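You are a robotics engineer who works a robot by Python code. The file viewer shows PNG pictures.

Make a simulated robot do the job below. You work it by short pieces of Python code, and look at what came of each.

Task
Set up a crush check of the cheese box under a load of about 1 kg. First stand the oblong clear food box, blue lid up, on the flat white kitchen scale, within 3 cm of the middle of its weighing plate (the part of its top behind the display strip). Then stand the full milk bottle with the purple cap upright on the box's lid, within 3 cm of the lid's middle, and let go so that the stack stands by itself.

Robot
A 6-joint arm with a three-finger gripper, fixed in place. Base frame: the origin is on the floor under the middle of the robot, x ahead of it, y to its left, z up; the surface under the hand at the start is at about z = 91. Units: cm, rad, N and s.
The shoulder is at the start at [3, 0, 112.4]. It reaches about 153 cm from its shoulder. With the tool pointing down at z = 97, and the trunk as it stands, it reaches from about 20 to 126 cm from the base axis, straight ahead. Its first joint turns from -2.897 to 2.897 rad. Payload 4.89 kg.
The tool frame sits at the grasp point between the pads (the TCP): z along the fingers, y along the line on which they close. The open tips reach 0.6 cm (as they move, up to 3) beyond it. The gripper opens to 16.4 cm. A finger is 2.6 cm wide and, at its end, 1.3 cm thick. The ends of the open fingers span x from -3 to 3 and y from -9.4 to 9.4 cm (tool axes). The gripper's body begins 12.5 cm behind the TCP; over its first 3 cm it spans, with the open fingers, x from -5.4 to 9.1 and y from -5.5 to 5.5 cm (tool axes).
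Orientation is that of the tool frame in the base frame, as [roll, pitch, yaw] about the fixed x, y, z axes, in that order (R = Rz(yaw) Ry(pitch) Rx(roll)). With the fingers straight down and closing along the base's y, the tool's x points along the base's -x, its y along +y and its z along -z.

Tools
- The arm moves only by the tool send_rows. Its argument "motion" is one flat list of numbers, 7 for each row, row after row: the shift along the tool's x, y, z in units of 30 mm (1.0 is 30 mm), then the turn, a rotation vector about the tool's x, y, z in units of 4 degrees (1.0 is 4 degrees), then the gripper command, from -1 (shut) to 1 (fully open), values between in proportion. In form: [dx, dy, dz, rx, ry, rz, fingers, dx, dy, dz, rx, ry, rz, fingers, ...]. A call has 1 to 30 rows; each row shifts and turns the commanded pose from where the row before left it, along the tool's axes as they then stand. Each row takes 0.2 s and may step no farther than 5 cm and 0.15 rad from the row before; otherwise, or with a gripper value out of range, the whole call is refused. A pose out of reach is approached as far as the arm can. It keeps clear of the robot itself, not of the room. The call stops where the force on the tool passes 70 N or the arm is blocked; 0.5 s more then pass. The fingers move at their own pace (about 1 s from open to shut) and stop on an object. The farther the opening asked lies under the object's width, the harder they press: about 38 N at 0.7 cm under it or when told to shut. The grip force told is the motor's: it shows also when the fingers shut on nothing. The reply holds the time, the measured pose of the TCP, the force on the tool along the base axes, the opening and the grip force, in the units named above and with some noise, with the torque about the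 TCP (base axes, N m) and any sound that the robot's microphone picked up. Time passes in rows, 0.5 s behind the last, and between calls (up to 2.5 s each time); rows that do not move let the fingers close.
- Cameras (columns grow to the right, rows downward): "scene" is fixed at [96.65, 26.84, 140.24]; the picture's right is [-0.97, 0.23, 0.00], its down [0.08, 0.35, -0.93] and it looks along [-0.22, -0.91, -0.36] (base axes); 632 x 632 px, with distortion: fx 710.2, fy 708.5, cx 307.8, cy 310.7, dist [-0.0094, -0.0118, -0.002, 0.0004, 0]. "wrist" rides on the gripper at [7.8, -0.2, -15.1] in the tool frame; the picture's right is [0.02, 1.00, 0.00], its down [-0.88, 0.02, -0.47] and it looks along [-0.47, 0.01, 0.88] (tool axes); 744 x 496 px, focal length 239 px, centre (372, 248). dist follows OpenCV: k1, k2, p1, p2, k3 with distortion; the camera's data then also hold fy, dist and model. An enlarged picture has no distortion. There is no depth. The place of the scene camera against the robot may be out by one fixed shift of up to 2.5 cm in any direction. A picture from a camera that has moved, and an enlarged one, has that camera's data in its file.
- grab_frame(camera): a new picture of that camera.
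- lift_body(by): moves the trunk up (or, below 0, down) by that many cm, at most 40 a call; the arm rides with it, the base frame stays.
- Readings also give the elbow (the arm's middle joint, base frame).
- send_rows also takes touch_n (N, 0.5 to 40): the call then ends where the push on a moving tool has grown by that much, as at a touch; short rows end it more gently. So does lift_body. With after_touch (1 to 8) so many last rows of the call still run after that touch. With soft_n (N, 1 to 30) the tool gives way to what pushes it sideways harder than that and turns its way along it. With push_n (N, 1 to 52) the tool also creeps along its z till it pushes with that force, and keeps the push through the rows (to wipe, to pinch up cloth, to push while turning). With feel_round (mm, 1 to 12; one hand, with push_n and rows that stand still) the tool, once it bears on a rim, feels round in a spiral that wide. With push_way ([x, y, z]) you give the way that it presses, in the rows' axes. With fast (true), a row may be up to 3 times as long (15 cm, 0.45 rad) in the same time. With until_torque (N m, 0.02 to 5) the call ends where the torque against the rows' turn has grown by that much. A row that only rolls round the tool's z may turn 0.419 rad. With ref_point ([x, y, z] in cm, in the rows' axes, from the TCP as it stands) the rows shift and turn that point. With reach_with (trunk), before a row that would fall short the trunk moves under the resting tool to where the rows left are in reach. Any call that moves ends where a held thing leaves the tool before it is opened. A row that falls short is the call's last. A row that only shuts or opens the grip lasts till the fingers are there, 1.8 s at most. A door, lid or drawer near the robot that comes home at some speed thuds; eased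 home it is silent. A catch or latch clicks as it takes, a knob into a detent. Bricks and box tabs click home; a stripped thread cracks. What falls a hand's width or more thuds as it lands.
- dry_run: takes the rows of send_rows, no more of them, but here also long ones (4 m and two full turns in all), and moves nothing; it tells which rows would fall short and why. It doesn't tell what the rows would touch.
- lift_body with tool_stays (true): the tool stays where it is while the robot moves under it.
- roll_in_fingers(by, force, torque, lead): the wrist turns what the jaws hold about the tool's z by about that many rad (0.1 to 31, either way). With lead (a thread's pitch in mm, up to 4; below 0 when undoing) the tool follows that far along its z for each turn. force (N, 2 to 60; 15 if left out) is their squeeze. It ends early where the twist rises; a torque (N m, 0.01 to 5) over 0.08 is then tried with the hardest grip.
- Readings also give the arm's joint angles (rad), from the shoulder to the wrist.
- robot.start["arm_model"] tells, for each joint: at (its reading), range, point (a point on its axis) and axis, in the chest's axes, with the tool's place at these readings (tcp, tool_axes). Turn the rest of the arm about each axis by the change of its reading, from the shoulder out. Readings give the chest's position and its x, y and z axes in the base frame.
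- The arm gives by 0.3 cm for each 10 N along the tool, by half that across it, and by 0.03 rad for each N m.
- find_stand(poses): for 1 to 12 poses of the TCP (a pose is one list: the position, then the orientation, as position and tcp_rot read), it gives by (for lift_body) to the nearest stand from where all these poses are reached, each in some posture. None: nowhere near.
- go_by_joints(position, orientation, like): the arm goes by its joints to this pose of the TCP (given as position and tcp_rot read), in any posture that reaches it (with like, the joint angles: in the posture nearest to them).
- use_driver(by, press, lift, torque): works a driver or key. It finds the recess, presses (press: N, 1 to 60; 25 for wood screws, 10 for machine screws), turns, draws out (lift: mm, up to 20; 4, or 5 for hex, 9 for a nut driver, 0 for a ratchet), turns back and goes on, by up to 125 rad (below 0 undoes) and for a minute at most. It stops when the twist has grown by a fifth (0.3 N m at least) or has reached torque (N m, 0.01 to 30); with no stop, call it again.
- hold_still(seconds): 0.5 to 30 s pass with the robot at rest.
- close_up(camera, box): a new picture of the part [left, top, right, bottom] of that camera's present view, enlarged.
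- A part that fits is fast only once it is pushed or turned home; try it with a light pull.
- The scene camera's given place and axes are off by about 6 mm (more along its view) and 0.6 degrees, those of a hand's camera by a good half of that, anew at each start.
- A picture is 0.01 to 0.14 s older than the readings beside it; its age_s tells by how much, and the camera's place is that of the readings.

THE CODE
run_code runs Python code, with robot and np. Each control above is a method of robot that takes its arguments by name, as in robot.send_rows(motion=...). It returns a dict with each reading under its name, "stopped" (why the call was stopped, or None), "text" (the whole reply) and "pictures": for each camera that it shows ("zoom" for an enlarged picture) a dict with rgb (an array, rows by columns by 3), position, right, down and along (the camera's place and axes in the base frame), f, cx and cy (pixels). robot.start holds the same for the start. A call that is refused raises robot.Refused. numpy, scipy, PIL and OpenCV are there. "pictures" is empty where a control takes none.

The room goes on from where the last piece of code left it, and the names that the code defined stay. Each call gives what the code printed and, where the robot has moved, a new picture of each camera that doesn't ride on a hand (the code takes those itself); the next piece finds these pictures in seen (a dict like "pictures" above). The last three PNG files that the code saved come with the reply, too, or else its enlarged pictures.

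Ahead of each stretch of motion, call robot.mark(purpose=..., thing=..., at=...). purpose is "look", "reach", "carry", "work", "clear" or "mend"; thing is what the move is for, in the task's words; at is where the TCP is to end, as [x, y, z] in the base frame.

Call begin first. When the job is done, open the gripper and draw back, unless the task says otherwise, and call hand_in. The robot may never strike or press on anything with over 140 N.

Request:
begin()

```text
The code runs in /workdir/runs/start0.
t: 0.0
position: [52.24, -46.66, 125.76]
tcp_rot: [-3.14, 0.0, -3.141]
ft_force: [0.1, 0.3, 0.7]
torque: [0.0, 0.02, -0.01]
width: 16.39
gripper_force: 0.2
joint angles: [0.757, 0.093, 0.0, 1.866, 0.0, 1.571, -0.757]
elbow: [6.96, -3.75, 171.5]
trunk travel left (down, up): [-17.1, 21.9]
chest position: [-0.07, 0.05, 112.46]
chest axes: [[1.0, -0.0002, 0.0], [0.0002, 1.0, 0.0], [0.0, 0.0, 1.0]]
at 0 s; pictures: scene
```

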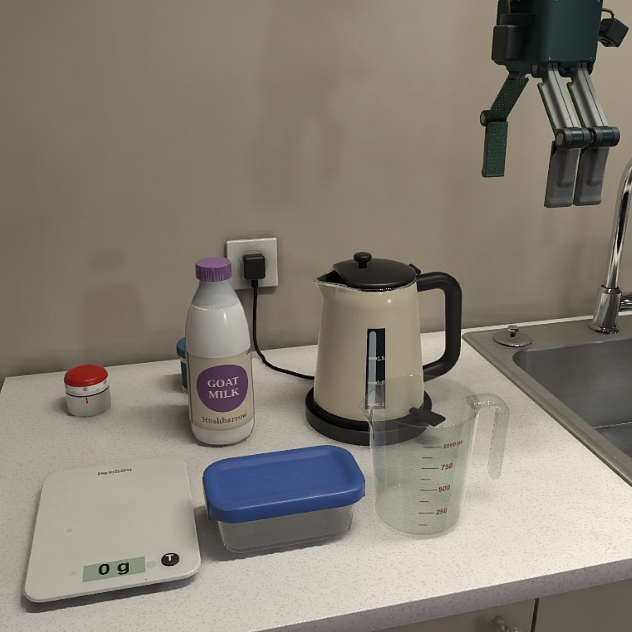

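```python
from PIL import Image
print(robot.start.keys())
print(robot.start['arm_model'])
s=robot.start['pictures']['scene']
print({k:v for k,v in s.items() if k!='rgb'})
w=robot.grab_frame(camera='wrist')
print(w['text'])
w0=w['pictures']['wrist']
print({k:v for k,v in w0.items() if k!='rgb'})
Image.fromarray(w0['rgb']).resize((1488,992),Image.LANCZOS).save('w0.png')
Image.fromarray(s['rgb']).resize((1264,1264),Image.LANCZOS).save('s0.png')
```

```text
dict_keys(['stopped', 'text', 't', 'position', 'tcp_rot', 'ft_force', 'torque', 'width', 'gripper_force', 'joint angles', 'elbow', 'trunk travel left (down, up)', 'chest position', 'chest axes', 'pictures', 'arm_model'])
{'at': [0.75817, 0.09233, 0.0, 1.86558, 0.0, 1.5708, -0.758], 'range': [[-2.86234, 2.86234], [-0.90757, 1.46608], [0.0, 0.0], [0.48869, 2.9147], [-2.86234, 2.86234], [-2.00713, 2.00713], [-3.00197, 3.00197]], 'point': [[3.0, 0.0, -17.8], [3.0, 0.0, 0.0], [4.19, -1.13, 17.71], [6.97, -3.76, 59.03], [44.98, -39.76, 43.13], [52.25, -46.64, 43.13], [52.25, -46.64, 36.63]], 'axis': [[0.0, 0.0, -1.0], [0.0, 0.0, 0.0], [0.0, 0.0, 0.0], [0.0, 0.0, 0.0], [0.7261, -0.6876, 0.0], [0.6876, 0.7261, -0.0001], [0.0, -0.0001, -1.0]], 'slides': [False, False, False, False, False, False, False], 'tcp': [52.24, -46.64, 13.43], 'tool_axes': [[-1.0, 0.0002, 0.0], [0.0002, 1.0, -0.0001], [0.0, -0.0001, -1.0]]}
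{'position': array([ 96.65,  26.84, 140.24]), 'right': array([-0.9724,  0.2332,  0.    ]), 'down': array([ 0.0846,  0.3526, -0.932 ]), 'along': array([-0.2174, -0.9063, -0.3626]), 'f': 710.2, 'cx': 307.8, 'cy': 310.7, 'fy': 708.5, 'dist': array([-0.0094, -0.0118, -0.002 ,  0.0004,  0.    ]), 'model': 'radial', 'age_s': 0.122}
taken
{'position': array([ 44.51, -46.8 , 141.03]), 'right': array([-2.030e-02,  9.998e-01,  6.000e-04]), 'down': array([0.8813, 0.0175, 0.4722]), 'along': array([ 0.4721,  0.0101, -0.8815]), 'f': 239.4, 'cx': 372.0, 'cy': 248.0, 'age_s': 0.132}
at 0 s; pictures: w0.png, s0.png
```

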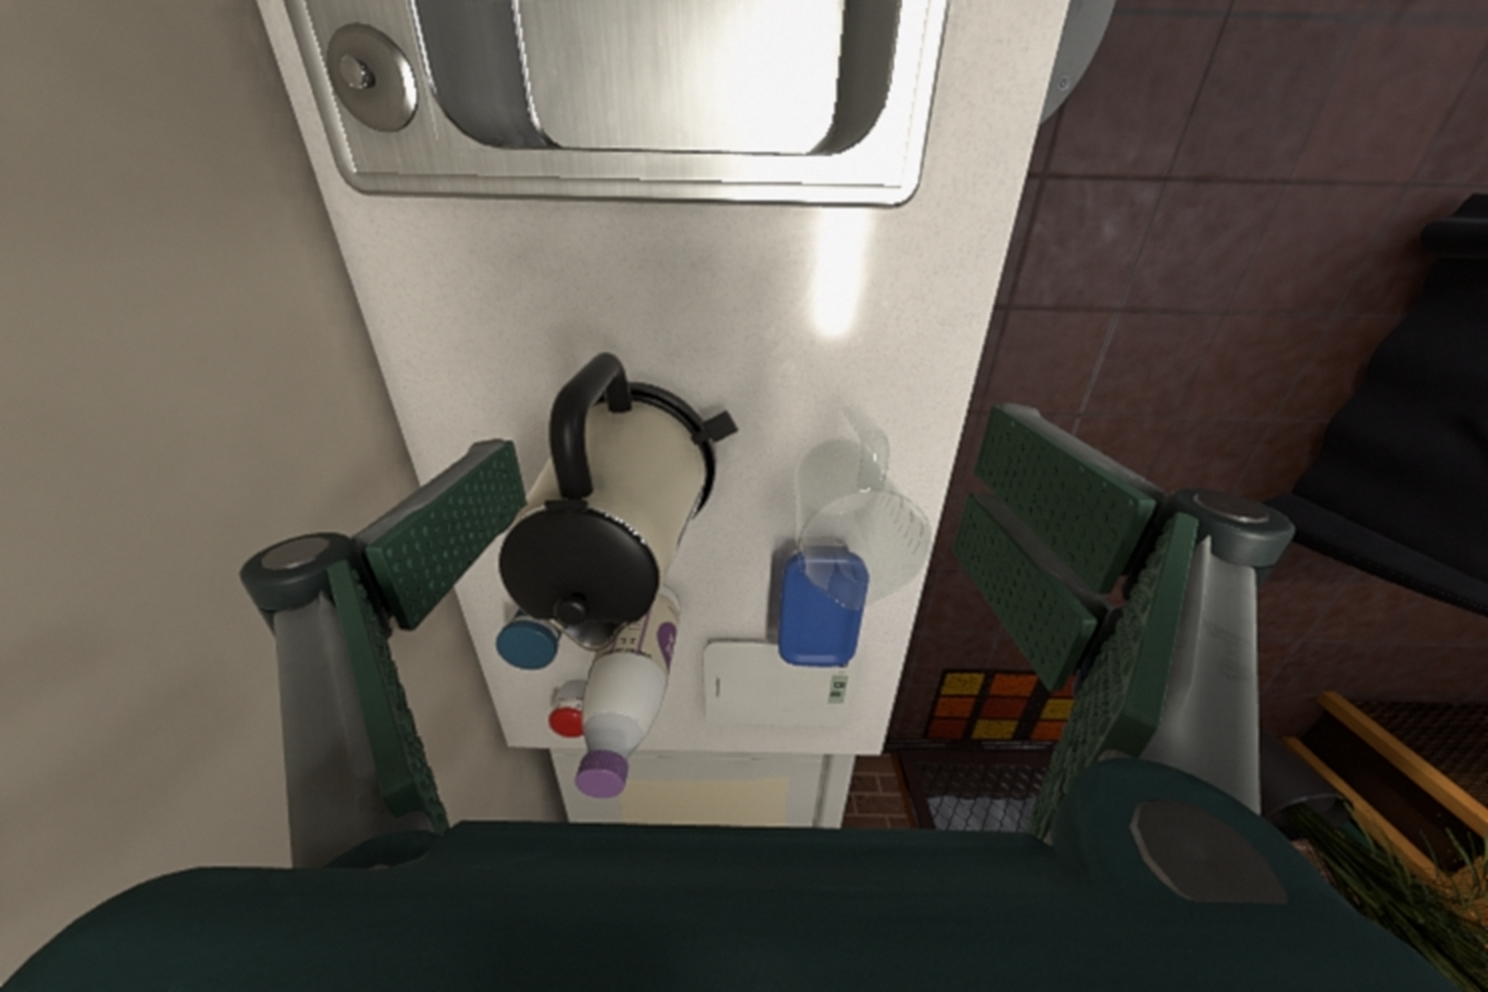

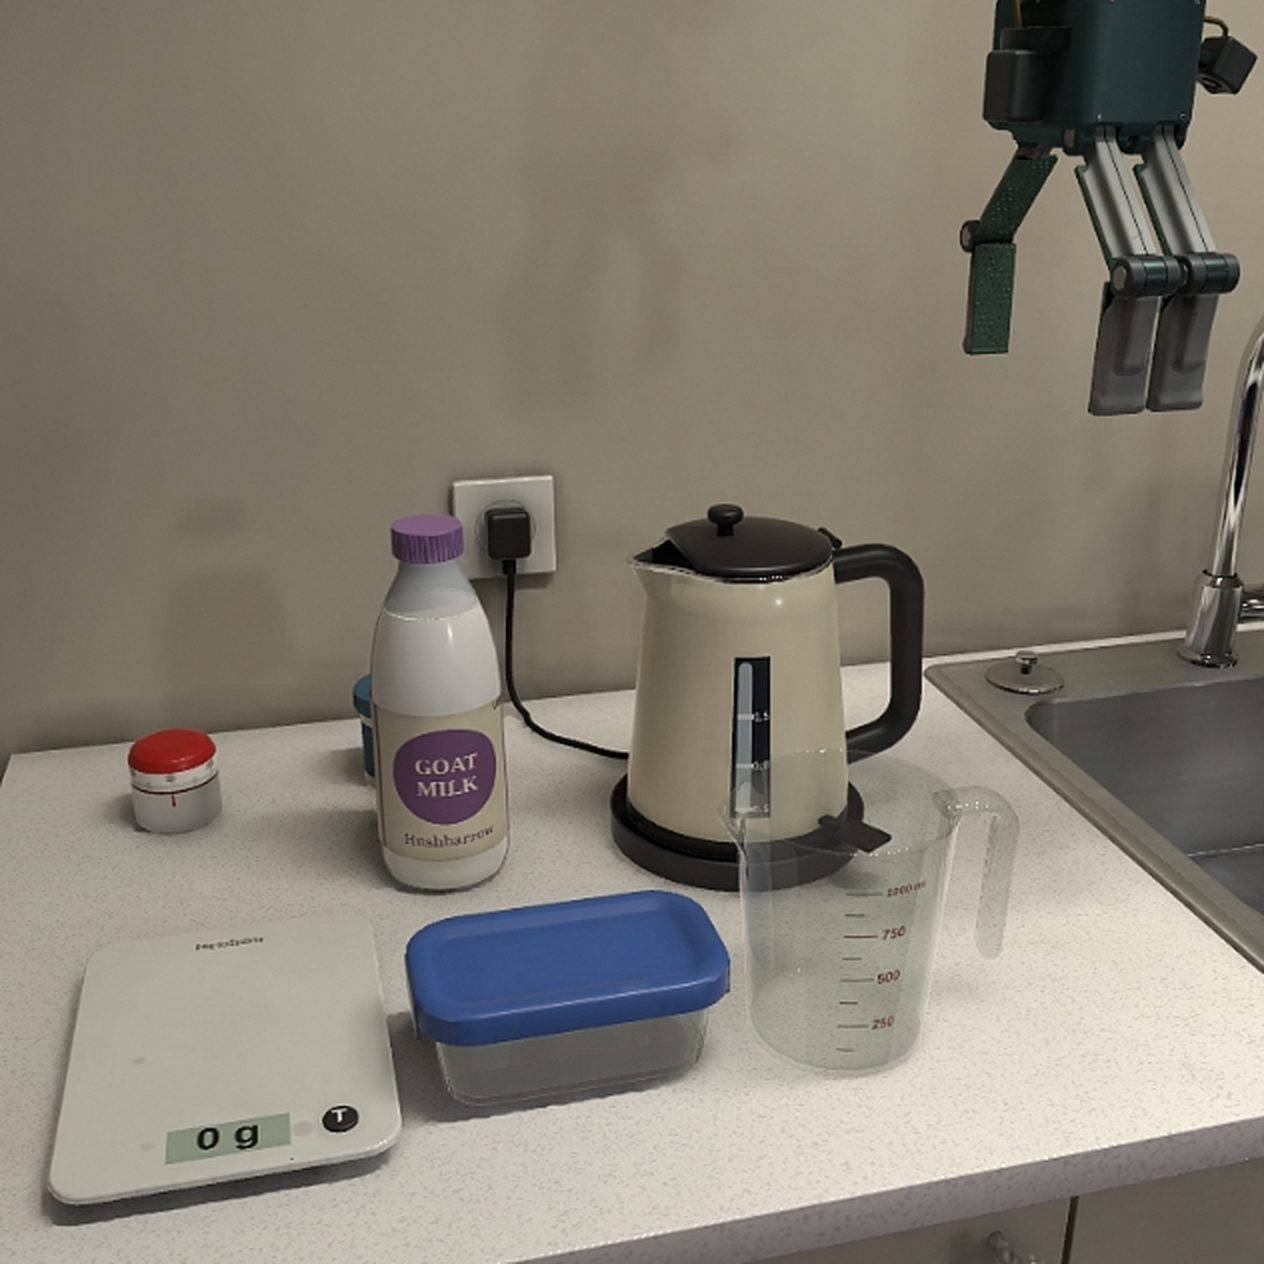

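```python
def cu(cam,box,name):
    r=robot.close_up(camera=cam,box=box)
    p=r['pictures']['zoom']
    Image.fromarray(p['rgb']).save(name+'.png')
    print(name,p['rgb'].shape,{k:v for k,v in p.items() if k!='rgb'})
    return p
zb=cu('scene',[185,400,385,600],'zb')
zs=cu('scene',[10,420,220,630],'zs')
zm=cu('scene',[115,245,325,455],'zm')
```

```text
zb (632, 632, 3) {'position': array([ 96.65,  26.84, 140.24]), 'right': array([-0.9724,  0.2332,  0.    ]), 'down': array([ 0.0846,  0.3526, -0.932 ]), 'along': array([-0.2174, -0.9063, -0.3626]), 'f': 2222.8, 'cx': 387.7, 'cy': -280.4, 'age_s': 0.122}
zs (632, 632, 3) {'position': array([ 96.65,  26.84, 140.24]), 'right': array([-0.9724,  0.2332,  0.    ]), 'down': array([ 0.0846,  0.3526, -0.932 ]), 'along': array([-0.2174, -0.9063, -0.3626]), 'f': 2104.0, 'cx': 890.8, 'cy': -325.1, 'age_s': 0.122}
zm (632, 632, 3) {'position': array([ 96.65,  26.84, 140.24]), 'right': array([-0.9724,  0.2332,  0.    ]), 'down': array([ 0.0846,  0.3526, -0.932 ]), 'along': array([-0.2174, -0.9063, -0.3626]), 'f': 2128.1, 'cx': 579.7, 'cy': 197.0, 'age_s': 0.122}
at 0 s; pictures: zb.png, zs.png, zm.png
```

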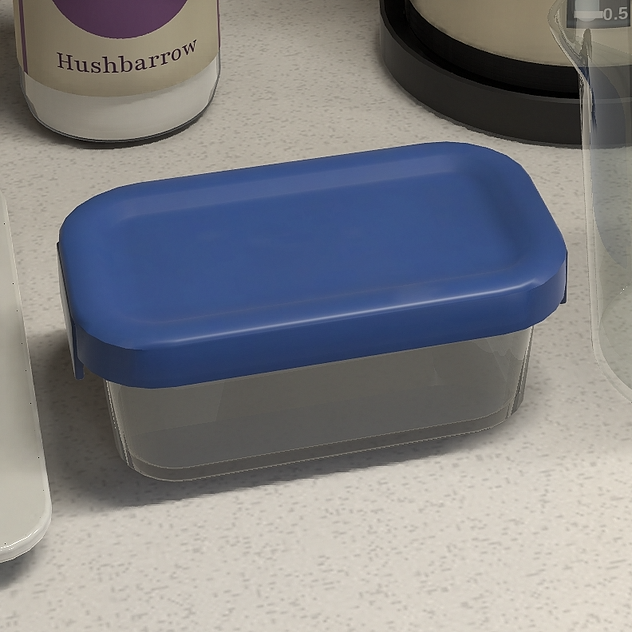

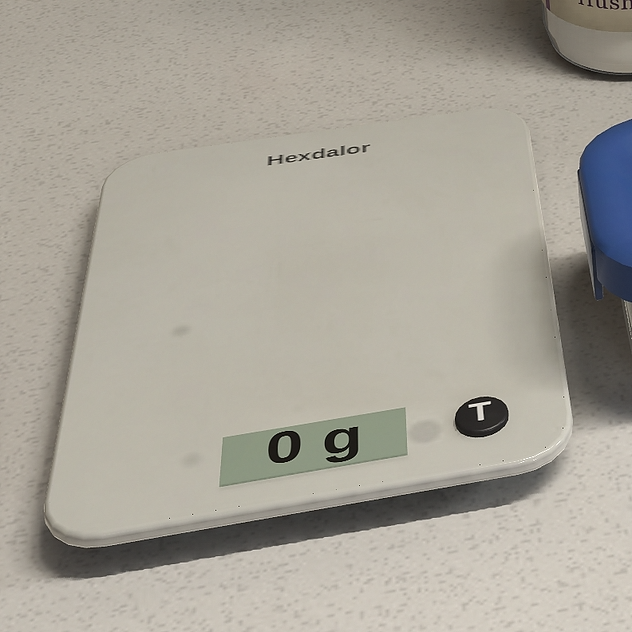

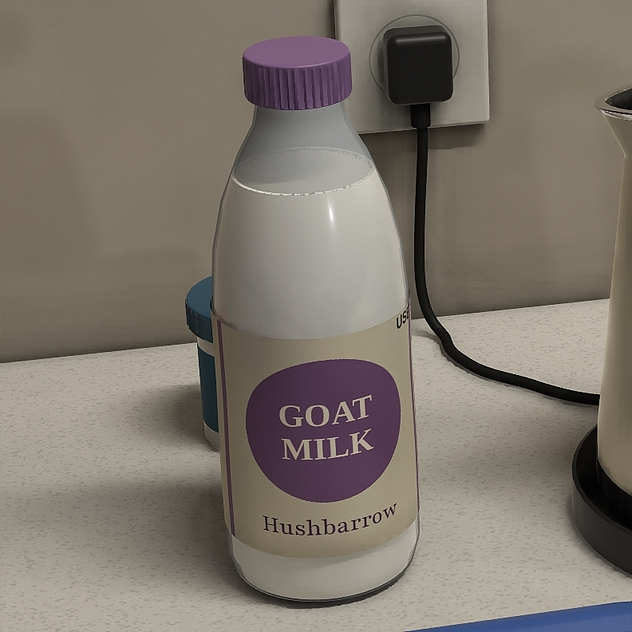

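```python
wb=cu('wrist',[335,255,455,375],'wb')
wm=cu('wrist',[240,285,360,405],'wm')
zg=cu('scene',[440,20,632,212],'zg')
```

```text
wb (496, 744, 3) {'position': array([ 44.51, -46.8 , 141.03]), 'right': array([-2.030e-02,  9.998e-01,  6.000e-04]), 'down': array([0.8813, 0.0175, 0.4722]), 'along': array([ 0.4721,  0.0101, -0.8815]), 'f': 989.4, 'cx': 276.9, 'cy': -28.9, 'age_s': 0.132}
wm (496, 744, 3) {'position': array([ 44.51, -46.8 , 141.03]), 'right': array([-2.030e-02,  9.998e-01,  6.000e-04]), 'down': array([0.8813, 0.0175, 0.4722]), 'along': array([ 0.4721,  0.0101, -0.8815]), 'f': 989.4, 'cx': 669.6, 'cy': -152.9, 'age_s': 0.132}
zg (632, 632, 3) {'position': array([ 96.65,  26.84, 140.24]), 'right': array([-0.9724,  0.2332,  0.    ]), 'down': array([ 0.0846,  0.3526, -0.932 ]), 'along': array([-0.2174, -0.9063, -0.3626]), 'f': 2326.2, 'cx': -433.0, 'cy': 955.6, 'age_s': 0.122}
at 0 s; pictures: wb.png, wm.png, zg.png
```

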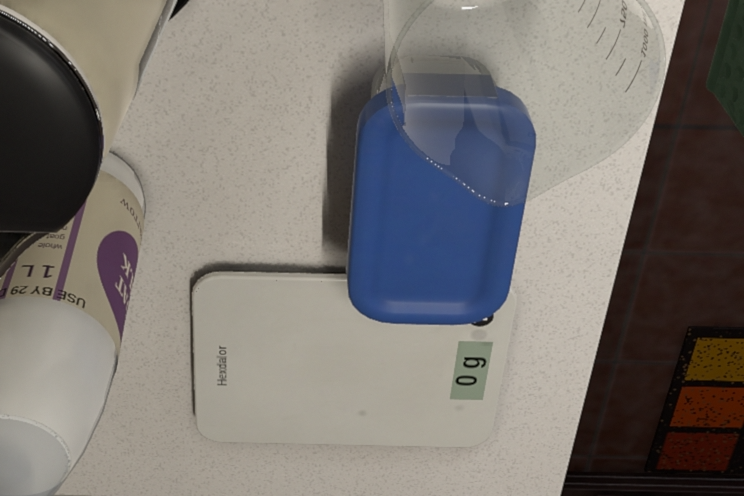

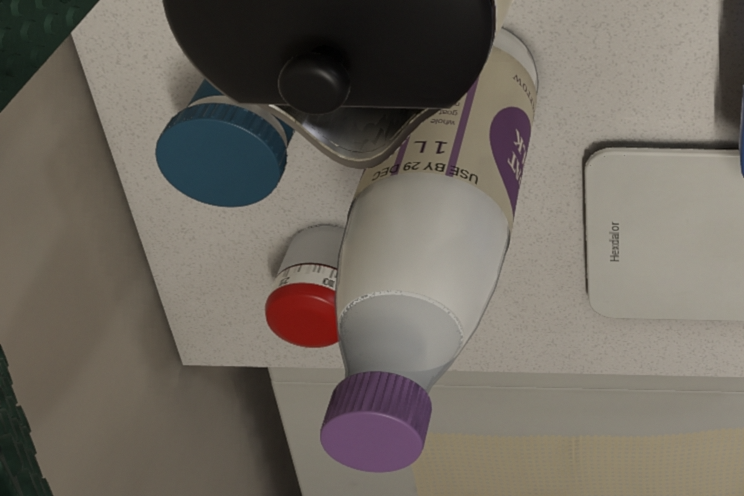

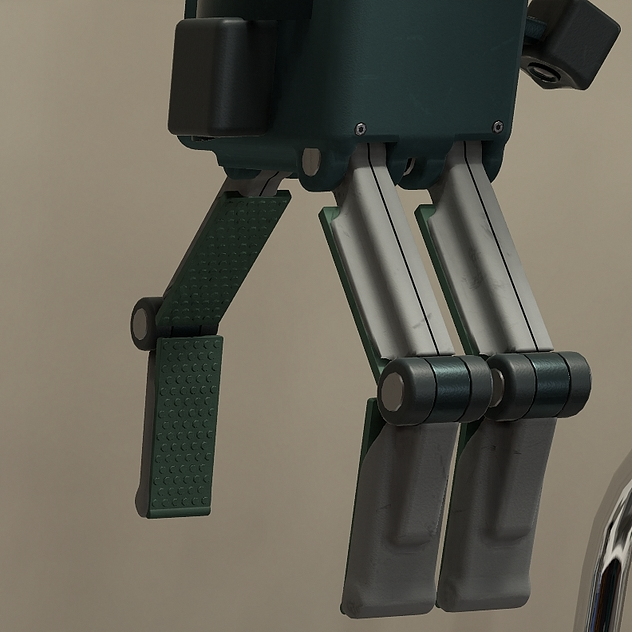

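```python
from scipy.spatial.transform import Rotation as Ro
from scipy.optimize import least_squares
np.set_printoptions(precision=2,suppress=True)
def ray(p,u,v):
    d=p['right']*(u-p['cx'])/p['f']+p['down']*(v-p['cy'])/p.get('fy',p['f'])+p['along']
    return np.array(p['position'],float),d/np.linalg.norm(d)
def onz(p,u,v,z,sh=0):
    o,d=ray(p,u,v);o=o+sh;return o+d*(z-o[2])/d[2]
def proj(p,X,sh=0):
    d=np.array(X,float)-(p['position']+sh);z=d@p['along']
    return np.stack([p['cx']+p['f']*(d@p['right'])/z,p['cy']+p.get('fy',p['f'])*(d@p['down'])/z],-1)
def tri(rs):
    A=np.zeros((3,3));b=np.zeros(3)
    for o,d in rs:
        M=np.eye(3)-np.outer(d,d);A+=M;b+=M@o
    X=np.linalg.solve(A,b)
    return X,[round(float(np.linalg.norm(np.cross(X-o,d))),2) for o,d in rs]
C={'dBL':((zs,222,437),(wb,450,398)),'dBR':((zs,405,407),(wb,458,341)),'dFR':((zs,407,455),(wb,492,342)),'dFL':((zs,219,487),(wb,484,400)),
'spot':((zs,181,330),(wb,362,413)),'hex':((zs,318,154),(wb,223,365)),'cap':((zm,296,51),(wm,372,442)),'knob':((s,362.5,256),(wm,314,86)),'corner':((s,5,377),(wm,183,365))}
for k,v in C.items(): print(k,*tri([ray(*a) for a in v]))
tcp=np.array(robot.start['position'])
for off in [(1.3,-8.2,-.6),(-1.3,-8.2,-.6),(3,9.4,-.6),(-3,9.4,-.6),(3,8.2,-.6)]:
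    print(off,proj(zg,tcp+off))
print('corner wrist z91',onz(wm,183,365,91))
```

```text
dBL [105.45 -32.7   91.83] [0.47, 0.47]
dBR [ 99.55 -32.73  91.85] [0.48, 0.48]
dFR [ 99.55 -30.34  91.89] [0.48, 0.48]
dFL [105.43 -30.22  91.96] [0.5, 0.5]
spot [107.24 -38.98  91.71] [0.56, 0.56]
hex [102.61 -49.25  91.55] [0.49, 0.49]
cap [ 88.59 -58.93 114.2 ] [0.63, 0.63]
knob [ 68.95 -58.93 113.36] [0.42, 0.42]
corner [120.4  -84.75  89.26] [0.63, 0.63]
(1.3, -8.2, -0.6) [165.47 474.06]
(-1.3, -8.2, -0.6) [227.44 471.38]
(3, 9.4, -0.6) [378.65 569.3 ]
(-3, 9.4, -0.6) [548.05 560.14]
(3, 8.2, -0.6) [357.83 561.64]
corner wrist z91 [118.88 -84.05  91.  ]
at 0 s; pictures: none, as the robot has not moved
```

```python
def adj(p,sh,rv):
    q=dict(p);R=Ro.from_rotvec(rv).as_matrix()
    q['position']=p['position']+sh
    for k in('right','down','along'):q[k]=R@p[k]
    return q
def res(x):
    r=[]
    for k,(a,b) in C.items():
        o1,d1=ray(adj(a[0],x[:3],x[3:6]),*a[1:]);o2,d2=ray(adj(b[0],x[6:9],x[9:12]),*b[1:])
        n=np.cross(d1,d2);n/=np.linalg.norm(n)
        r.append((o1-o2)@n/(0.08 if k not in('knob','corner') else .25))
    g=adj(zg,x[:3],x[3:6])
    r+=list((proj(g,tcp+(0,-8.2,-.6))-(179.5,516))/4)
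    r+=list((proj(g,tcp+(0,9.3,-.6))-(437,612))/6)
    r+=list(x[:3]/1.5)+list(x[3:6]/.007)+list(x[6:9]/.25)+list(x[9:12]/.004)
    return np.array(r)
f=least_squares(res,np.zeros(12));x=f.x;print(x[:3],x[3:6]*57.3,x[6:9],x[9:]*57.3,f.fun)
S=lambda p:adj(p,x[:3],x[3:6]);W=lambda p:adj(p,x[6:9],x[9:12])
for k,(a,b) in C.items(): print(k,*tri([ray(S(a[0]),*a[1:]),ray(W(b[0]),*b[1:])]))
```

```text
[-0.03  0.05  1.54] [-0.05  0.03 -0.29] [-0.08  0.06  0.01] [-0.04  0.04  0.13] [ 0.88 -0.39 -0.79  0.   -0.54  0.76 -0.1   0.24  0.01 -0.22 -0.29  0.56
  0.27 -0.02  0.04  1.03 -0.14  0.08 -0.72 -0.33  0.24  0.03 -0.16  0.16
  0.57]
dBL [104.85 -32.93  92.74] [0.04, 0.04]
dBR [ 98.92 -32.99  92.78] [0.02, 0.02]
dFR [ 98.93 -30.62  92.79] [0.03, 0.03]
dFL [104.84 -30.48  92.84] [0.0, 0.0]
spot [106.6  -39.14  92.68] [0.02, 0.02]
hex [101.89 -49.26  92.65] [0.03, 0.03]
cap [ 87.85 -58.72 115.27] [0.0, 0.0]
knob [ 68.23 -58.56 114.68] [0.03, 0.03]
corner [119.41 -84.13  90.61] [0.0, 0.0]
at 0 s; pictures: none, as the robot has not moved
```

```python
Zb,Zs,Zm,Wb,Wm,Sc,W0=S(zb),S(zs),S(zm),W(wb),W(wm),S(s),W(w0)
print('scale edges scene')
for uv in [(102,190),(47,505),(90,540),(530,462),(569,410),(530,130),(150,152),(490,111),(482,413)]: print(uv,onz(Zs,*uv,92.75))
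print('scale edges wrist')
for uv in [(215,275),(340,277),(193,300),(196,420),(225,442),(470,446),(498,420),(517,310)]: print(uv,onz(Wb,*uv,92.75))
for z in (96,97,98):
    print('z',z)
    print(' scene',[onz(Zb,*uv,z)[:2] for uv in [(140,185),(430,142),(150,350),(510,293),(62,240),(75,320),(565,250),(525,175)]])
    print(' wrist',[onz(Wb,*uv,z)[:2] for uv in [(358,130),(348,280),(380,321),(470,324),(508,290),(535,135),(400,99),(490,100)]])
print('box bottom',[onz(Zb,*uv,91) for uv in [(165,481),(480,431),(125,462),(518,405)]])
print('bottle bottom front',onz(Zm,325,607,91),onz(Zm,232,560,91),onz(Zm,416,545,91))
print('jug bottom',[onz(Sc,*uv,91) for uv in [(377,512),(420,537),(459,520)]])
print('jug spout',tri([ray(Sc,361,408),ray(Wb,505,205)]))
print('kettle base',[onz(Sc,*uv,91) for uv in [(306,415),(370,445),(432,412)]])
print('kettle spout',tri([ray(Sc,315,279),ray(Wm,355,167)]))
print('wall',[onz(Sc,*uv,91) for uv in [(60,371),(300,347),(440,333)]])
print('front edge',[onz(Sc,*uv,91) for uv in [(200,627),(630,559)]])
```

```text
scale edges scene
(102, 190) [110.17 -48.63  92.75]
(47, 505) [110.15 -31.06  92.75]
(90, 540) [108.65 -29.15  92.75]
(530, 462) [ 95.   -29.34  92.75]
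(569, 410) [ 93.51 -31.54  92.75]
(530, 130) [ 93.4  -48.86  92.75]
(150, 152) [108.54 -50.92  92.75]
(490, 111) [ 94.92 -50.69  92.75]
(482, 413) [ 96.39 -32.09  92.75]
scale edges wrist
(215, 275) [ 93.16 -49.74  92.75]
(340, 277) [ 93.15 -41.46  92.75]
(193, 300) [ 95.48 -51.24  92.75]
(196, 420) [107.57 -51.23  92.75]
(225, 442) [109.97 -49.12  92.75]
(470, 446) [110.01 -30.88  92.75]
(498, 420) [107.08 -29.17  92.75]
(517, 310) [ 95.92 -29.31  92.75]
z 96
 scene [array([ 88.74, -43.68]), array([ 77.57, -43.99]), array([ 89.76, -33.9 ]), array([ 77.36, -34.07]), array([ 91.91, -40.85]), array([ 91.97, -36.09]), array([ 74.75, -36.02]), array([ 74.71, -40.94])]
 wrist [array([ 78.58, -41.39]), array([ 90.11, -41.3 ]), array([ 93.62, -39.07]), array([ 93.75, -33.31]), array([ 90.74, -31.28]), array([ 78.7 , -31.35]), array([ 76.4 , -39.19]), array([ 76.35, -34.19])]
z 97
 scene [array([ 88.91, -42.14]), array([ 77.98, -42.44]), array([ 89.91, -32.57]), array([ 77.78, -32.74]), array([ 92.01, -39.37]), array([ 92.07, -34.72]), array([ 75.22, -34.65]), array([ 75.19, -39.46])]
 wrist [array([ 77.82, -41.51]), array([ 89.1 , -41.43]), array([ 92.52, -39.24]), array([ 92.66, -33.61]), array([ 89.71, -31.62]), array([ 77.94, -31.69]), array([ 75.69, -39.36]), array([ 75.64, -34.47])]
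z 98
 scene [array([ 89.08, -40.6 ]), array([ 78.4 , -40.89]), array([ 90.06, -31.24]), array([ 78.2, -31.4]), array([ 92.11, -37.89]), array([ 92.18, -33.34]), array([ 75.7 , -33.27]), array([ 75.67, -37.98])]
 wrist [array([ 77.06, -41.63]), array([ 88.08, -41.55]), array([ 91.43, -39.41]), array([ 91.56, -33.91]), array([ 88.68, -31.97]), array([ 77.18, -32.03]), array([ 74.98, -39.53]), array([ 74.93, -34.75])]
box bottom [array([ 89.51, -33.43,  91.  ]), array([ 78.54, -33.36,  91.  ]), array([ 90.69, -34.7 ,  91.  ]), array([ 76.86, -34.38,  91.  ])]
bottle bottom front [ 88.24 -54.38  91.  ] [ 91.86 -59.36  91.  ] [ 83.45 -58.68  91.  ]
jug bottom [array([ 72.93, -36.53,  91.  ]), array([ 69.81, -31.3 ,  91.  ]), array([ 64.45, -32.98,  91.  ])]
jug spout (array([ 75.61, -35.39, 105.45]), [0.01, 0.01])
kettle base [array([ 75.55, -60.08,  91.  ]), array([ 69.18, -50.27,  91.  ]), array([ 57.66, -56.6 ,  91.  ])]
kettle spout (array([ 74.71, -58.66, 112.05]), [0.06, 0.06])
wall [array([110.9 , -83.48,  91.  ]), array([ 70.94, -83.52,  91.  ]), array([ 44.63, -83.54,  91.  ])]
front edge [array([ 94.25, -24.34,  91.  ]), array([ 49.95, -22.87,  91.  ])]
at 0 s; pictures: none, as the robot has not moved
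```

```python
import cv2
def bluemask(p):
    a=p['rgb'].astype(int)
    m=((a[...,2]-a[...,0]>22)&(a[...,2]-a[...,1]>14)&(a[...,1]>a[...,0])).astype(np.uint8)
    m=cv2.morphologyEx(m,cv2.MORPH_OPEN,np.ones((5,5),np.uint8))
    cs,_=cv2.findContours(m,cv2.RETR_EXTERNAL,cv2.CHAIN_APPROX_NONE)
    return max(cs,key=cv2.contourArea)[:,0,:].astype(float)
def rrect(cx,cy,L,Wd,r,yaw,z,n=12):
    P=[]
    for i,(sx,sy) in enumerate([(1,1),(-1,1),(-1,-1),(1,-1)]):
        for t in np.linspace(i*np.pi/2,(i+1)*np.pi/2,n):
            P.append([sx*(L/2-r)+r*np.cos(t),sy*(Wd/2-r)+r*np.sin(t)])
    P=np.array(P)@np.array([[np.cos(yaw),np.sin(yaw)],[-np.sin(yaw),np.cos(yaw)]])+[cx,cy]
    return np.c_[P,np.full(len(P),z)]
def lidpts(q):
    cx,cy,L,Wd,r,yaw,zt,h=q
    return np.vstack([rrect(cx,cy,L-.6,Wd-.6,r-.3,yaw,zt),rrect(cx,cy,L,Wd,r,yaw,zt-.3),rrect(cx,cy,L,Wd,r,yaw,zt-h)])
def hullres(p,P,c):
    h=cv2.convexHull(proj(p,P).astype(np.float32))
    return np.array([cv2.pointPolygonTest(h,(float(u),float(v)),True) for u,v in c])
cz=bluemask(Zb)[::8]+.5;cw=bluemask(Wb)[::5]+.5
fb=least_squares(lambda q:np.r_[hullres(Zb,lidpts(q),cz)/2,hullres(Wb,lidpts(q),cw)],[84,-37,17,10,2.5,0,97,1.5],loss='soft_l1',diff_step=None,x_scale=[1,1,1,1,1,.1,1,1],jac=lambda q:np.stack([(np.r_[hullres(Zb,lidpts(q+e),cz)/2,hullres(Wb,lidpts(q+e),cw)]-np.r_[hullres(Zb,lidpts(q-e),cz)/2,hullres(Wb,lidpts(q-e),cw)])/.02 for e in np.eye(8)*.01],1))
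print(fb.x,np.round(fb.x[5],4),np.std(fb.fun))
def draw(p,Ps,name,k=1):
    im=cv2.resize(p['rgb'].copy(),None,fx=k,fy=k,interpolation=cv2.INTER_CUBIC)
    for P in Ps:
        for u,v in proj(p,np.atleast_2d(P))*k: cv2.circle(im,(int(u),int(v)),1,(255,255,0),-1)
    Image.fromarray(im).save(name)
draw(Zb,[lidpts(fb.x)],'a.png');draw(Wb,[lidpts(fb.x)],'b.png')
# bottle profile
def circ(c,r,z,n=40):
    t=np.linspace(0,2*np.pi,n,endpoint=False);return np.c_[c[0]+r*np.cos(t),c[1]+r*np.sin(t),np.full(n,z)]
bc=(87.85,-58.72)
def prof(p,u,v,c):
    o,d=ray(p,u,v);t=((np.array(c)-o[:2])@d[:2])/(d[:2]@d[:2]);X=o+t*d;return round(float(np.linalg.norm(X[:2]-c)),2),round(float(X[2]),2)
for uv in [(243,58),(350,52),(245,96),(352,90),(254,115),(345,112),(232,175),(375,168),(215,250),(403,240),(212,310),(411,300),(224,520),(421,500)]: print(uv,prof(Zm,*uv,bc))
draw(Zm,[circ(bc,2.25,115.27),circ(bc,2.25,113.4),circ(bc,4.35,103),circ(bc,4.35,93),circ(bc,3.9,91)],'c.png')
```

```text
[ 84.05 -36.52  15.8    9.55   2.08   0.01  97.86   1.69] 0.0069 7.7166493092628015
(243, 58) (2.2, 115.07)
(350, 52) (2.25, 115.15)
(245, 96) (2.21, 113.41)
(352, 90) (2.27, 113.47)
(254, 115) (1.89, 112.54)
(345, 112) (1.93, 112.5)
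(232, 175) (2.96, 109.92)
(375, 168) (3.11, 109.93)
(215, 250) (3.88, 106.54)
(403, 240) (4.21, 106.57)
(212, 310) (4.18, 103.75)
(411, 300) (4.48, 103.71)
(224, 520) (4.28, 93.36)
(421, 500) (4.65, 93.72)
at 0 s; pictures: a.png, b.png, c.png
```

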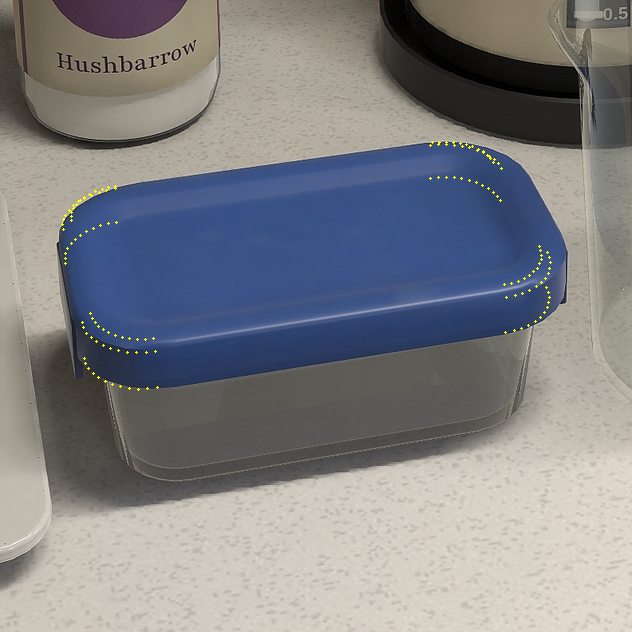

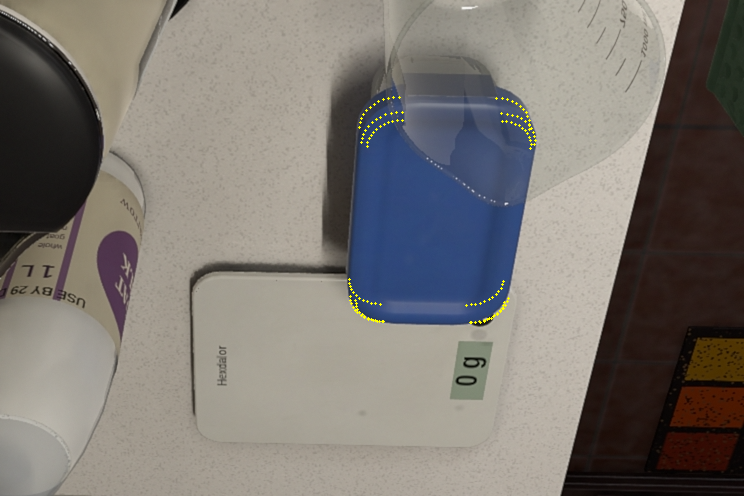

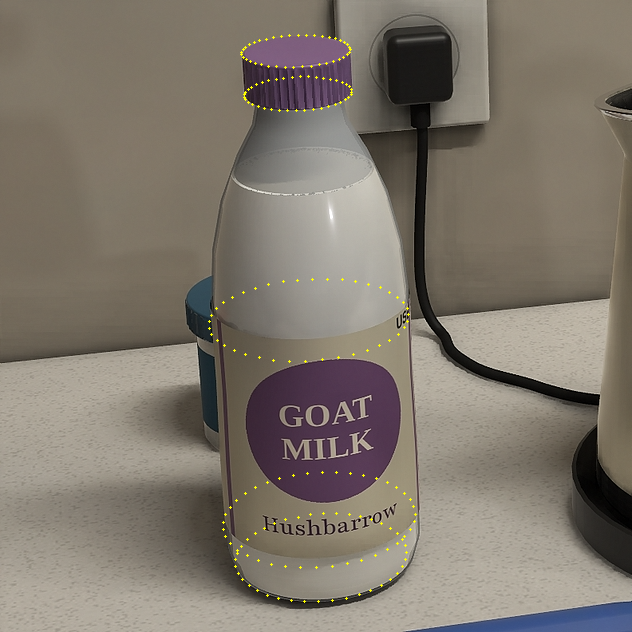

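```python
from scipy.special import comb
last=robot.start
RD=np.diag([-1.,1,-1])
def gcmd(w): return float(np.clip(w/8.2-1,-1,1))
def bez(ctrl,n,ease=True):
    ctrl=np.array(ctrl,float);k=len(ctrl)-1;t=np.linspace(0,1,400)[:,None]
    P=sum(comb(k,i)*t**i*(1-t)**(k-i)*ctrl[i] for i in range(k+1))
    L=np.r_[0,np.cumsum(np.linalg.norm(np.diff(P,axis=0),axis=1))]
    u=np.linspace(0,1,n+1)
    if ease:u=(1-np.cos(np.pi*u))/2
    return np.stack([np.interp(u*L[-1],L,P[:,j]) for j in range(3)],1)
def rows(P,w0,w1,R1=None):
    R=Ro.from_euler('xyz',last['tcp_rot']).as_matrix();n=len(P)-1
    rv=np.zeros(3) if R1 is None else Ro.from_matrix(R.T@R1).as_rotvec()/n
    out=[]
    for i in range(n):
        out+=list(R.T@(P[i+1]-P[i])/3)+list(np.degrees(rv)/4)+[gcmd(w0+(w1-w0)*(i+1)/n)]
        R=R@Ro.from_rotvec(rv).as_matrix()
    return [float(a) for a in out]
def send(m,**k):
    global last
    last=robot.send_rows(motion=m,**k);print(last['text']);return last
pos=lambda:np.array(last['position'],float)
P=bez([pos(),(74,-38,125.5),(83.8,-36.55,121),(83.8,-36.55,105)],16)
print(P)
m=rows(P,16.4,13.5)
print(robot.dry_run(motion=m)['text'])
print(robot.find_stand(poses=[[83.8,-36.55,96,np.pi,0,np.pi],[101.7,-42.4,97,np.pi,0,np.pi],[87.8,-58.7,104,np.pi,0,np.pi],[101.7,-42.4,135,np.pi,0,np.pi],[87.8,-58.7,128,np.pi,0,np.pi]])['text'])
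robot.mark(purpose='reach',thing='oblong clear food box',at=[83.8,-36.55,96.2])
send(m)
w1=robot.grab_frame(camera='wrist')['pictures']['wrist']
Image.fromarray(w1['rgb']).resize((1488,992),Image.LANCZOS).save('w1.png')
w1z=cu('wrist',[252,200,492,410],'w1z')
qb=np.array([83.65,-36.55,16.6,9.6,2.3,0.005,97.7,1.65])
draw(W(w1z),[lidpts(qb)],'a.png',2)
```

```text
[[ 52.24 -46.66 125.76]
 [ 52.64 -46.5  125.75]
 [ 53.83 -46.03 125.73]
 [ 55.77 -45.28 125.68]
 [ 58.39 -44.28 125.55]
 [ 61.58 -43.1  125.3 ]
 [ 65.22 -41.81 124.84]
 [ 69.16 -40.49 124.06]
 [ 73.16 -39.24 122.79]
 [ 76.92 -38.15 120.8 ]
 [ 79.99 -37.36 118.03]
 [ 82.02 -36.89 114.76]
 [ 83.11 -36.67 111.54]
 [ 83.59 -36.58 108.79]
 [ 83.76 -36.56 106.71]
 [ 83.8  -36.55 105.43]
 [ 83.8  -36.55 105.  ]]
every row is in reach
by: 20.0
t: 3.7
position: [83.77, -36.52, 104.99]
tcp_rot: [3.137, 0.003, 3.139]
ft_force: [0.7, -0.4, -0.2]
torque: [-0.02, -0.01, 0.01]
width: 13.46
gripper_force: 0.1
joint angles: [0.426, 0.562, 0.0, 2.103, 0.003, 1.571, -0.422]
elbow: [31.65, -13.21, 162.37]
joints allow a turn about the tool's z of: [3.316, -2.443]
trunk travel left (down, up): [-17.1, 21.9]
chest position: [-0.07, 0.05, 112.46]
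chest axes: [[1.0, 0.0, 0.0], [0.0, 1.0, 0.0], [0.0, 0.0, 1.0]]
w1z (496, 744, 3) {'position': array([ 75.94, -36.75, 120.35]), 'right': array([-0.02,  1.  ,  0.  ]), 'down': array([0.88, 0.01, 0.47]), 'along': array([ 0.47,  0.01, -0.88]), 'f': 565.4, 'cx': 372.0, 'cy': 113.4, 'age_s': 0.131}
at 4 s; pictures: scene, w1.png, w1z.png, a.png
```

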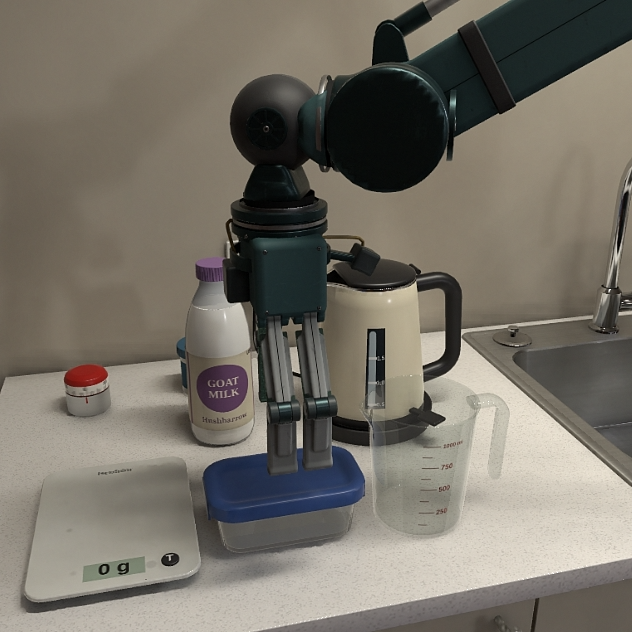

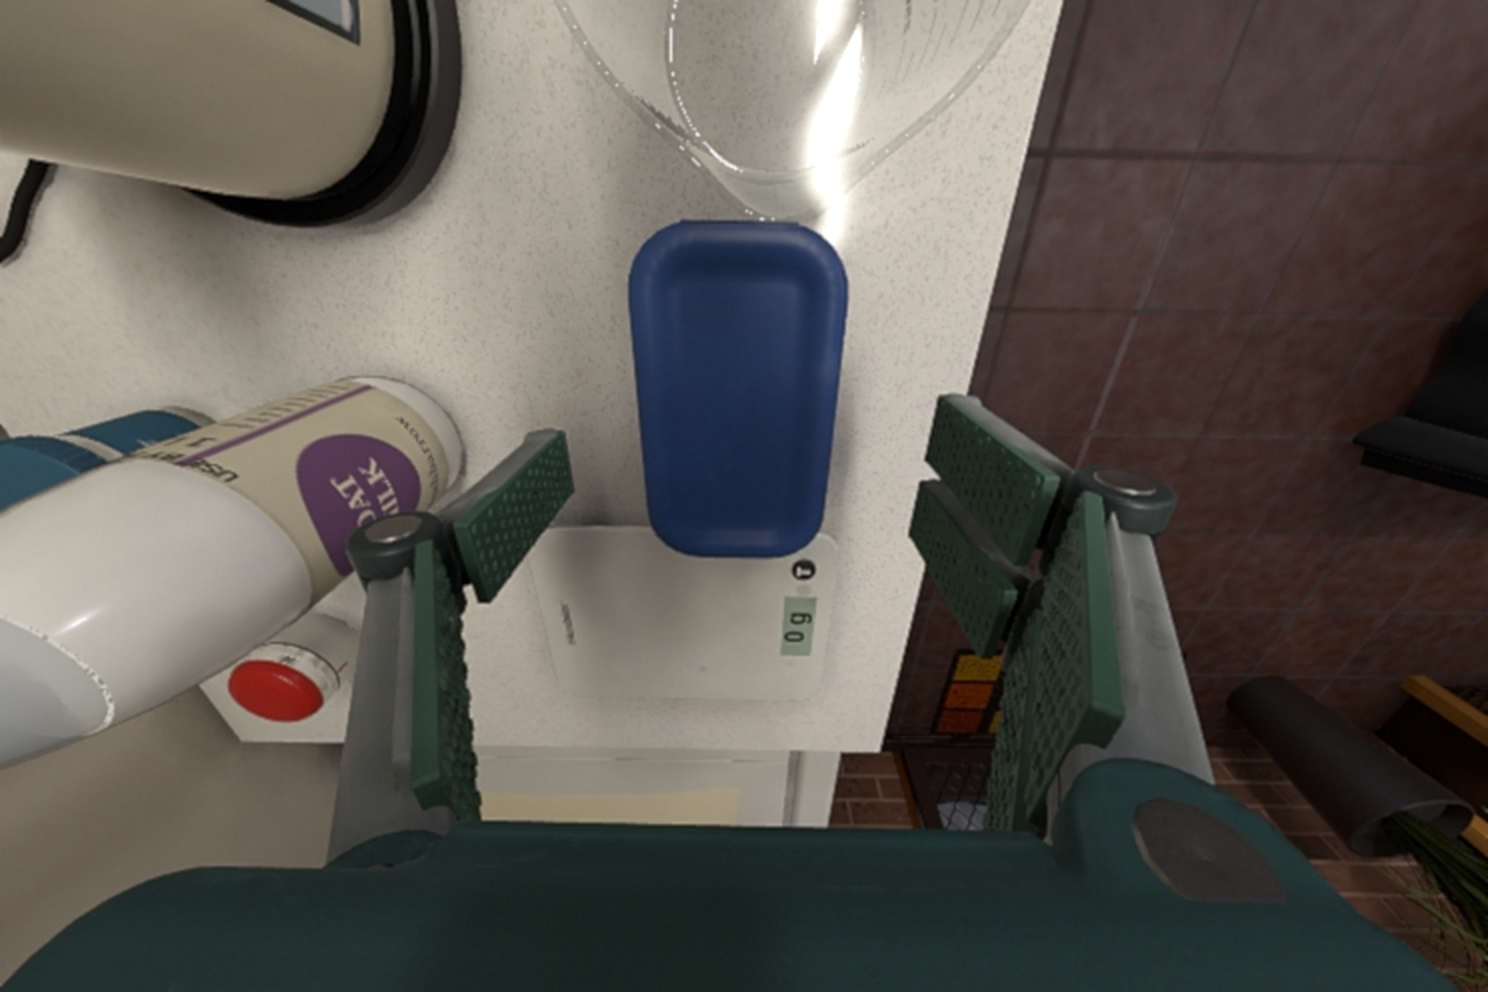

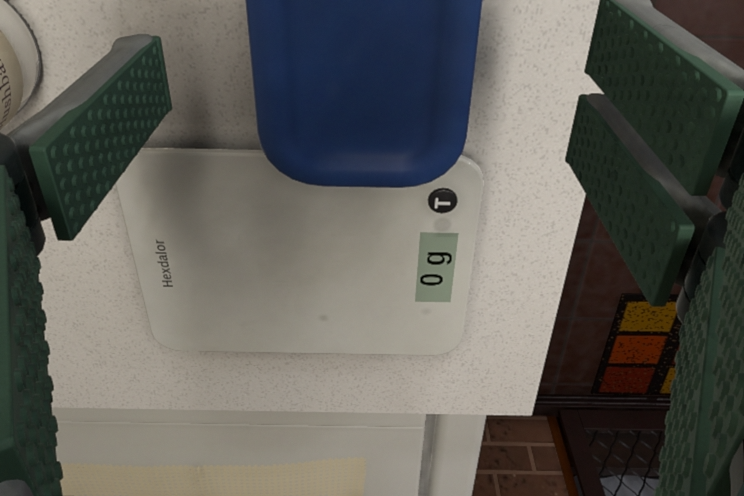

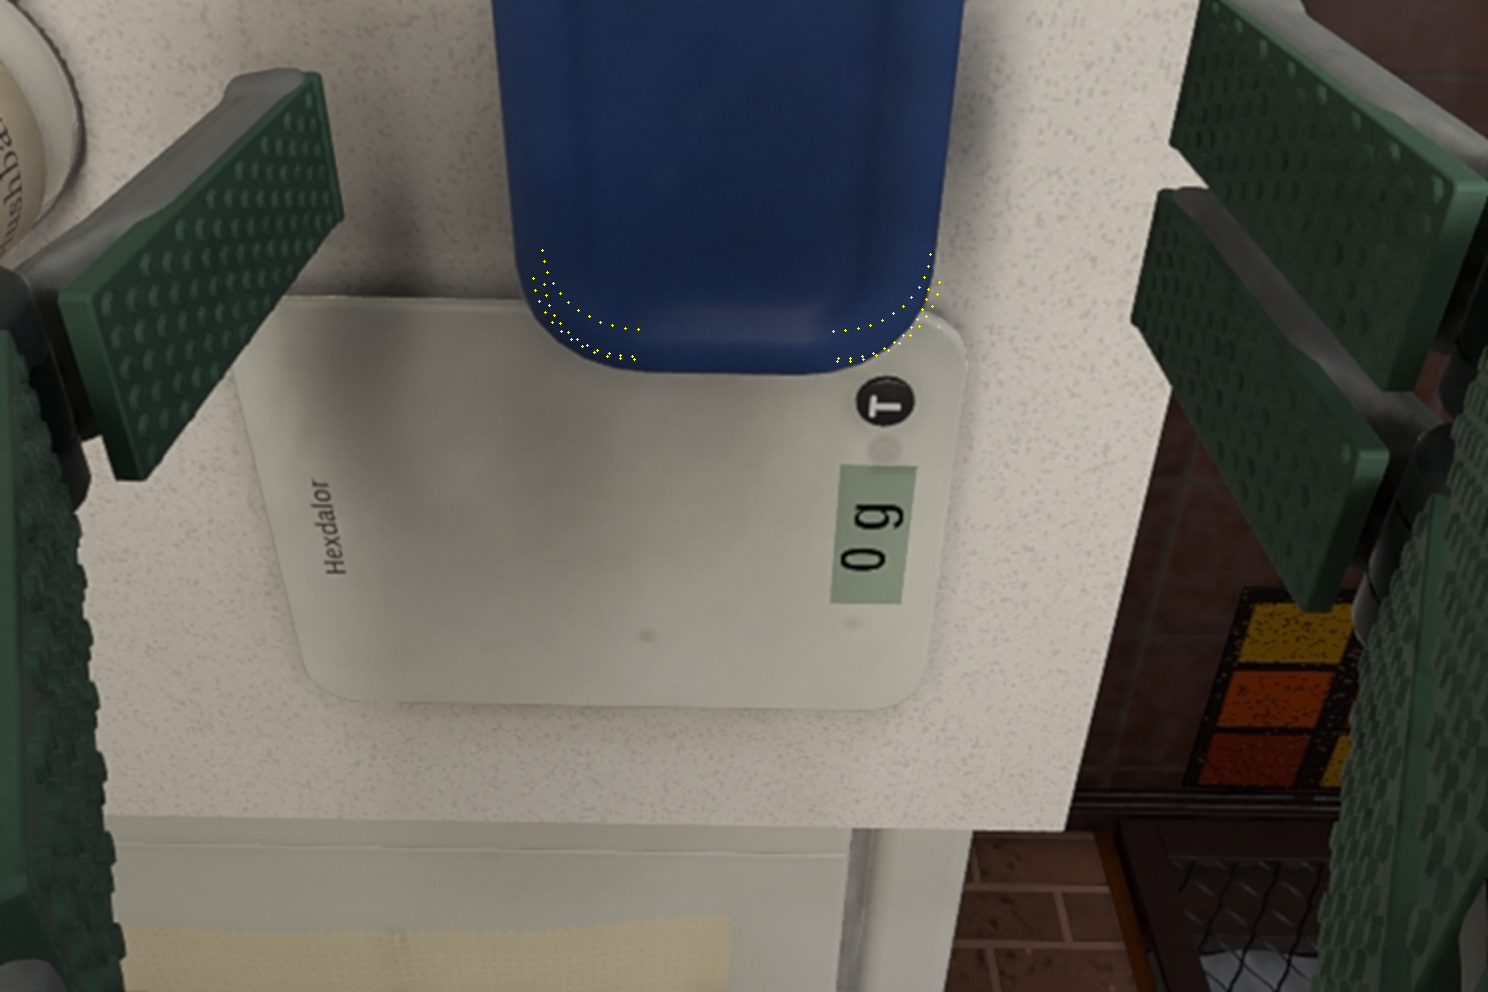

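```python
W1=W(w1)
c1=bluemask(W1)[::3]+.5
def fit(fun,q0,free):
    q0=np.array(q0,float)
    def g(a):
        q=q0.copy();q[free]=a;return fun(q)
    r=least_squares(g,q0[free],loss='soft_l1',jac=lambda a:np.stack([(g(a+e)-g(a-e))/.02 for e in np.eye(len(a))*.01],1))
    q=q0.copy();q[free]=r.x;return q,np.std(r.fun)
for P_ in (W1,w1):
    q,e=fit(lambda q:hullres(P_,lidpts(q),c1),qb,[0,1,2,3,4,5]);print(q,round(q[5],4),e)
for k,uv in {'dBL':(415,301),'dBR':(420,232),'dFR':(458,233),'dFL':(451,302),'spot':(323.5,318),'hex':(164,263)}.items():
    a,b=C[k];print(k,*tri([ray(S(a[0]),*a[1:]),ray(W(b[0]),*b[1:]),ray(W(w1z),*uv)]),tri([ray(b[0],*b[1:]),ray(w1z,*uv)]))
print('spout',tri([ray(Sc,361,408),ray(Wb,505,205),ray(W1,393,110)]))
zg1=cu('scene',[200,220,460,480],'zg1')
for p in [[83.8,-36.55,96],[101.7,-42.4,97],[87.8,-58.7,104],[87.8,-58.7,122],[87.8,-58.7,128],[101.7,-42.4,115],[101.7,-42.4,122],[101.7,-42.4,126],[101.7,-42.4,130],[101.7,-42.4,135]]:
    print(p,robot.find_stand(poses=[p+[np.pi,0,np.pi]])['text'])
```

```text
[ 83.71 -36.79  16.78   9.58   2.87   0.    97.7    1.65] 0.0047 0.3789727255367688
[ 83.81 -36.86  16.79   9.58   2.87   0.    97.7    1.65] 0.0024 0.3777364265763341
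dBL [104.89 -33.01  92.75] [0.03, 0.12, 0.15] (array([104.76, -33.21,  93.02]), [0.09, 0.09])
dBR [ 98.95 -33.06  92.78] [0.07, 0.07, 0.12] (array([ 98.96, -33.23,  92.96]), [0.05, 0.05])
dFR [ 98.97 -30.69  92.79] [0.09, 0.05, 0.12] (array([ 99.09, -30.84,  92.88]), [0.05, 0.05])
dFL [104.89 -30.58  92.82] [0.06, 0.11, 0.15] (array([104.58, -30.84,  93.27]), [0.09, 0.09])
spot [106.64 -39.21  92.7 ] [0.09, 0.07, 0.16] (array([106.42, -39.38,  93.06]), [0.06, 0.06])
hex [101.9  -49.37  92.67] [0.05, 0.13, 0.17] (array([101.57, -49.41,  93.09]), [0.07, 0.07])
spout (array([ 75.51, -35.46, 105.46]), [0.1, 0.09, 0.13])
zg1 (632, 632, 3) {'position': array([ 96.65,  26.84, 140.24]), 'right': array([-0.97,  0.23,  0.  ]), 'down': array([ 0.08,  0.35, -0.93]), 'along': array([-0.22, -0.91, -0.36]), 'f': 1719.8, 'cx': 262.1, 'cy': 219.8, 'age_s': 0.121}
[83.8, -36.55, 96] by: 0.0
[101.7, -42.4, 97] by: 0.0
[87.8, -58.7, 104] by: 10.0
[87.8, -58.7, 122] by: 20.0
[87.8, -58.7, 128] by: 20.0
[101.7, -42.4, 115] by: 20.0
[101.7, -42.4, 122] by: 20.0
[101.7, -42.4, 126] by: 20.0
[101.7, -42.4, 130] by: 20.0
[101.7, -42.4, 135] by: 20.0
at 4 s; pictures: scene, zg1.png
```

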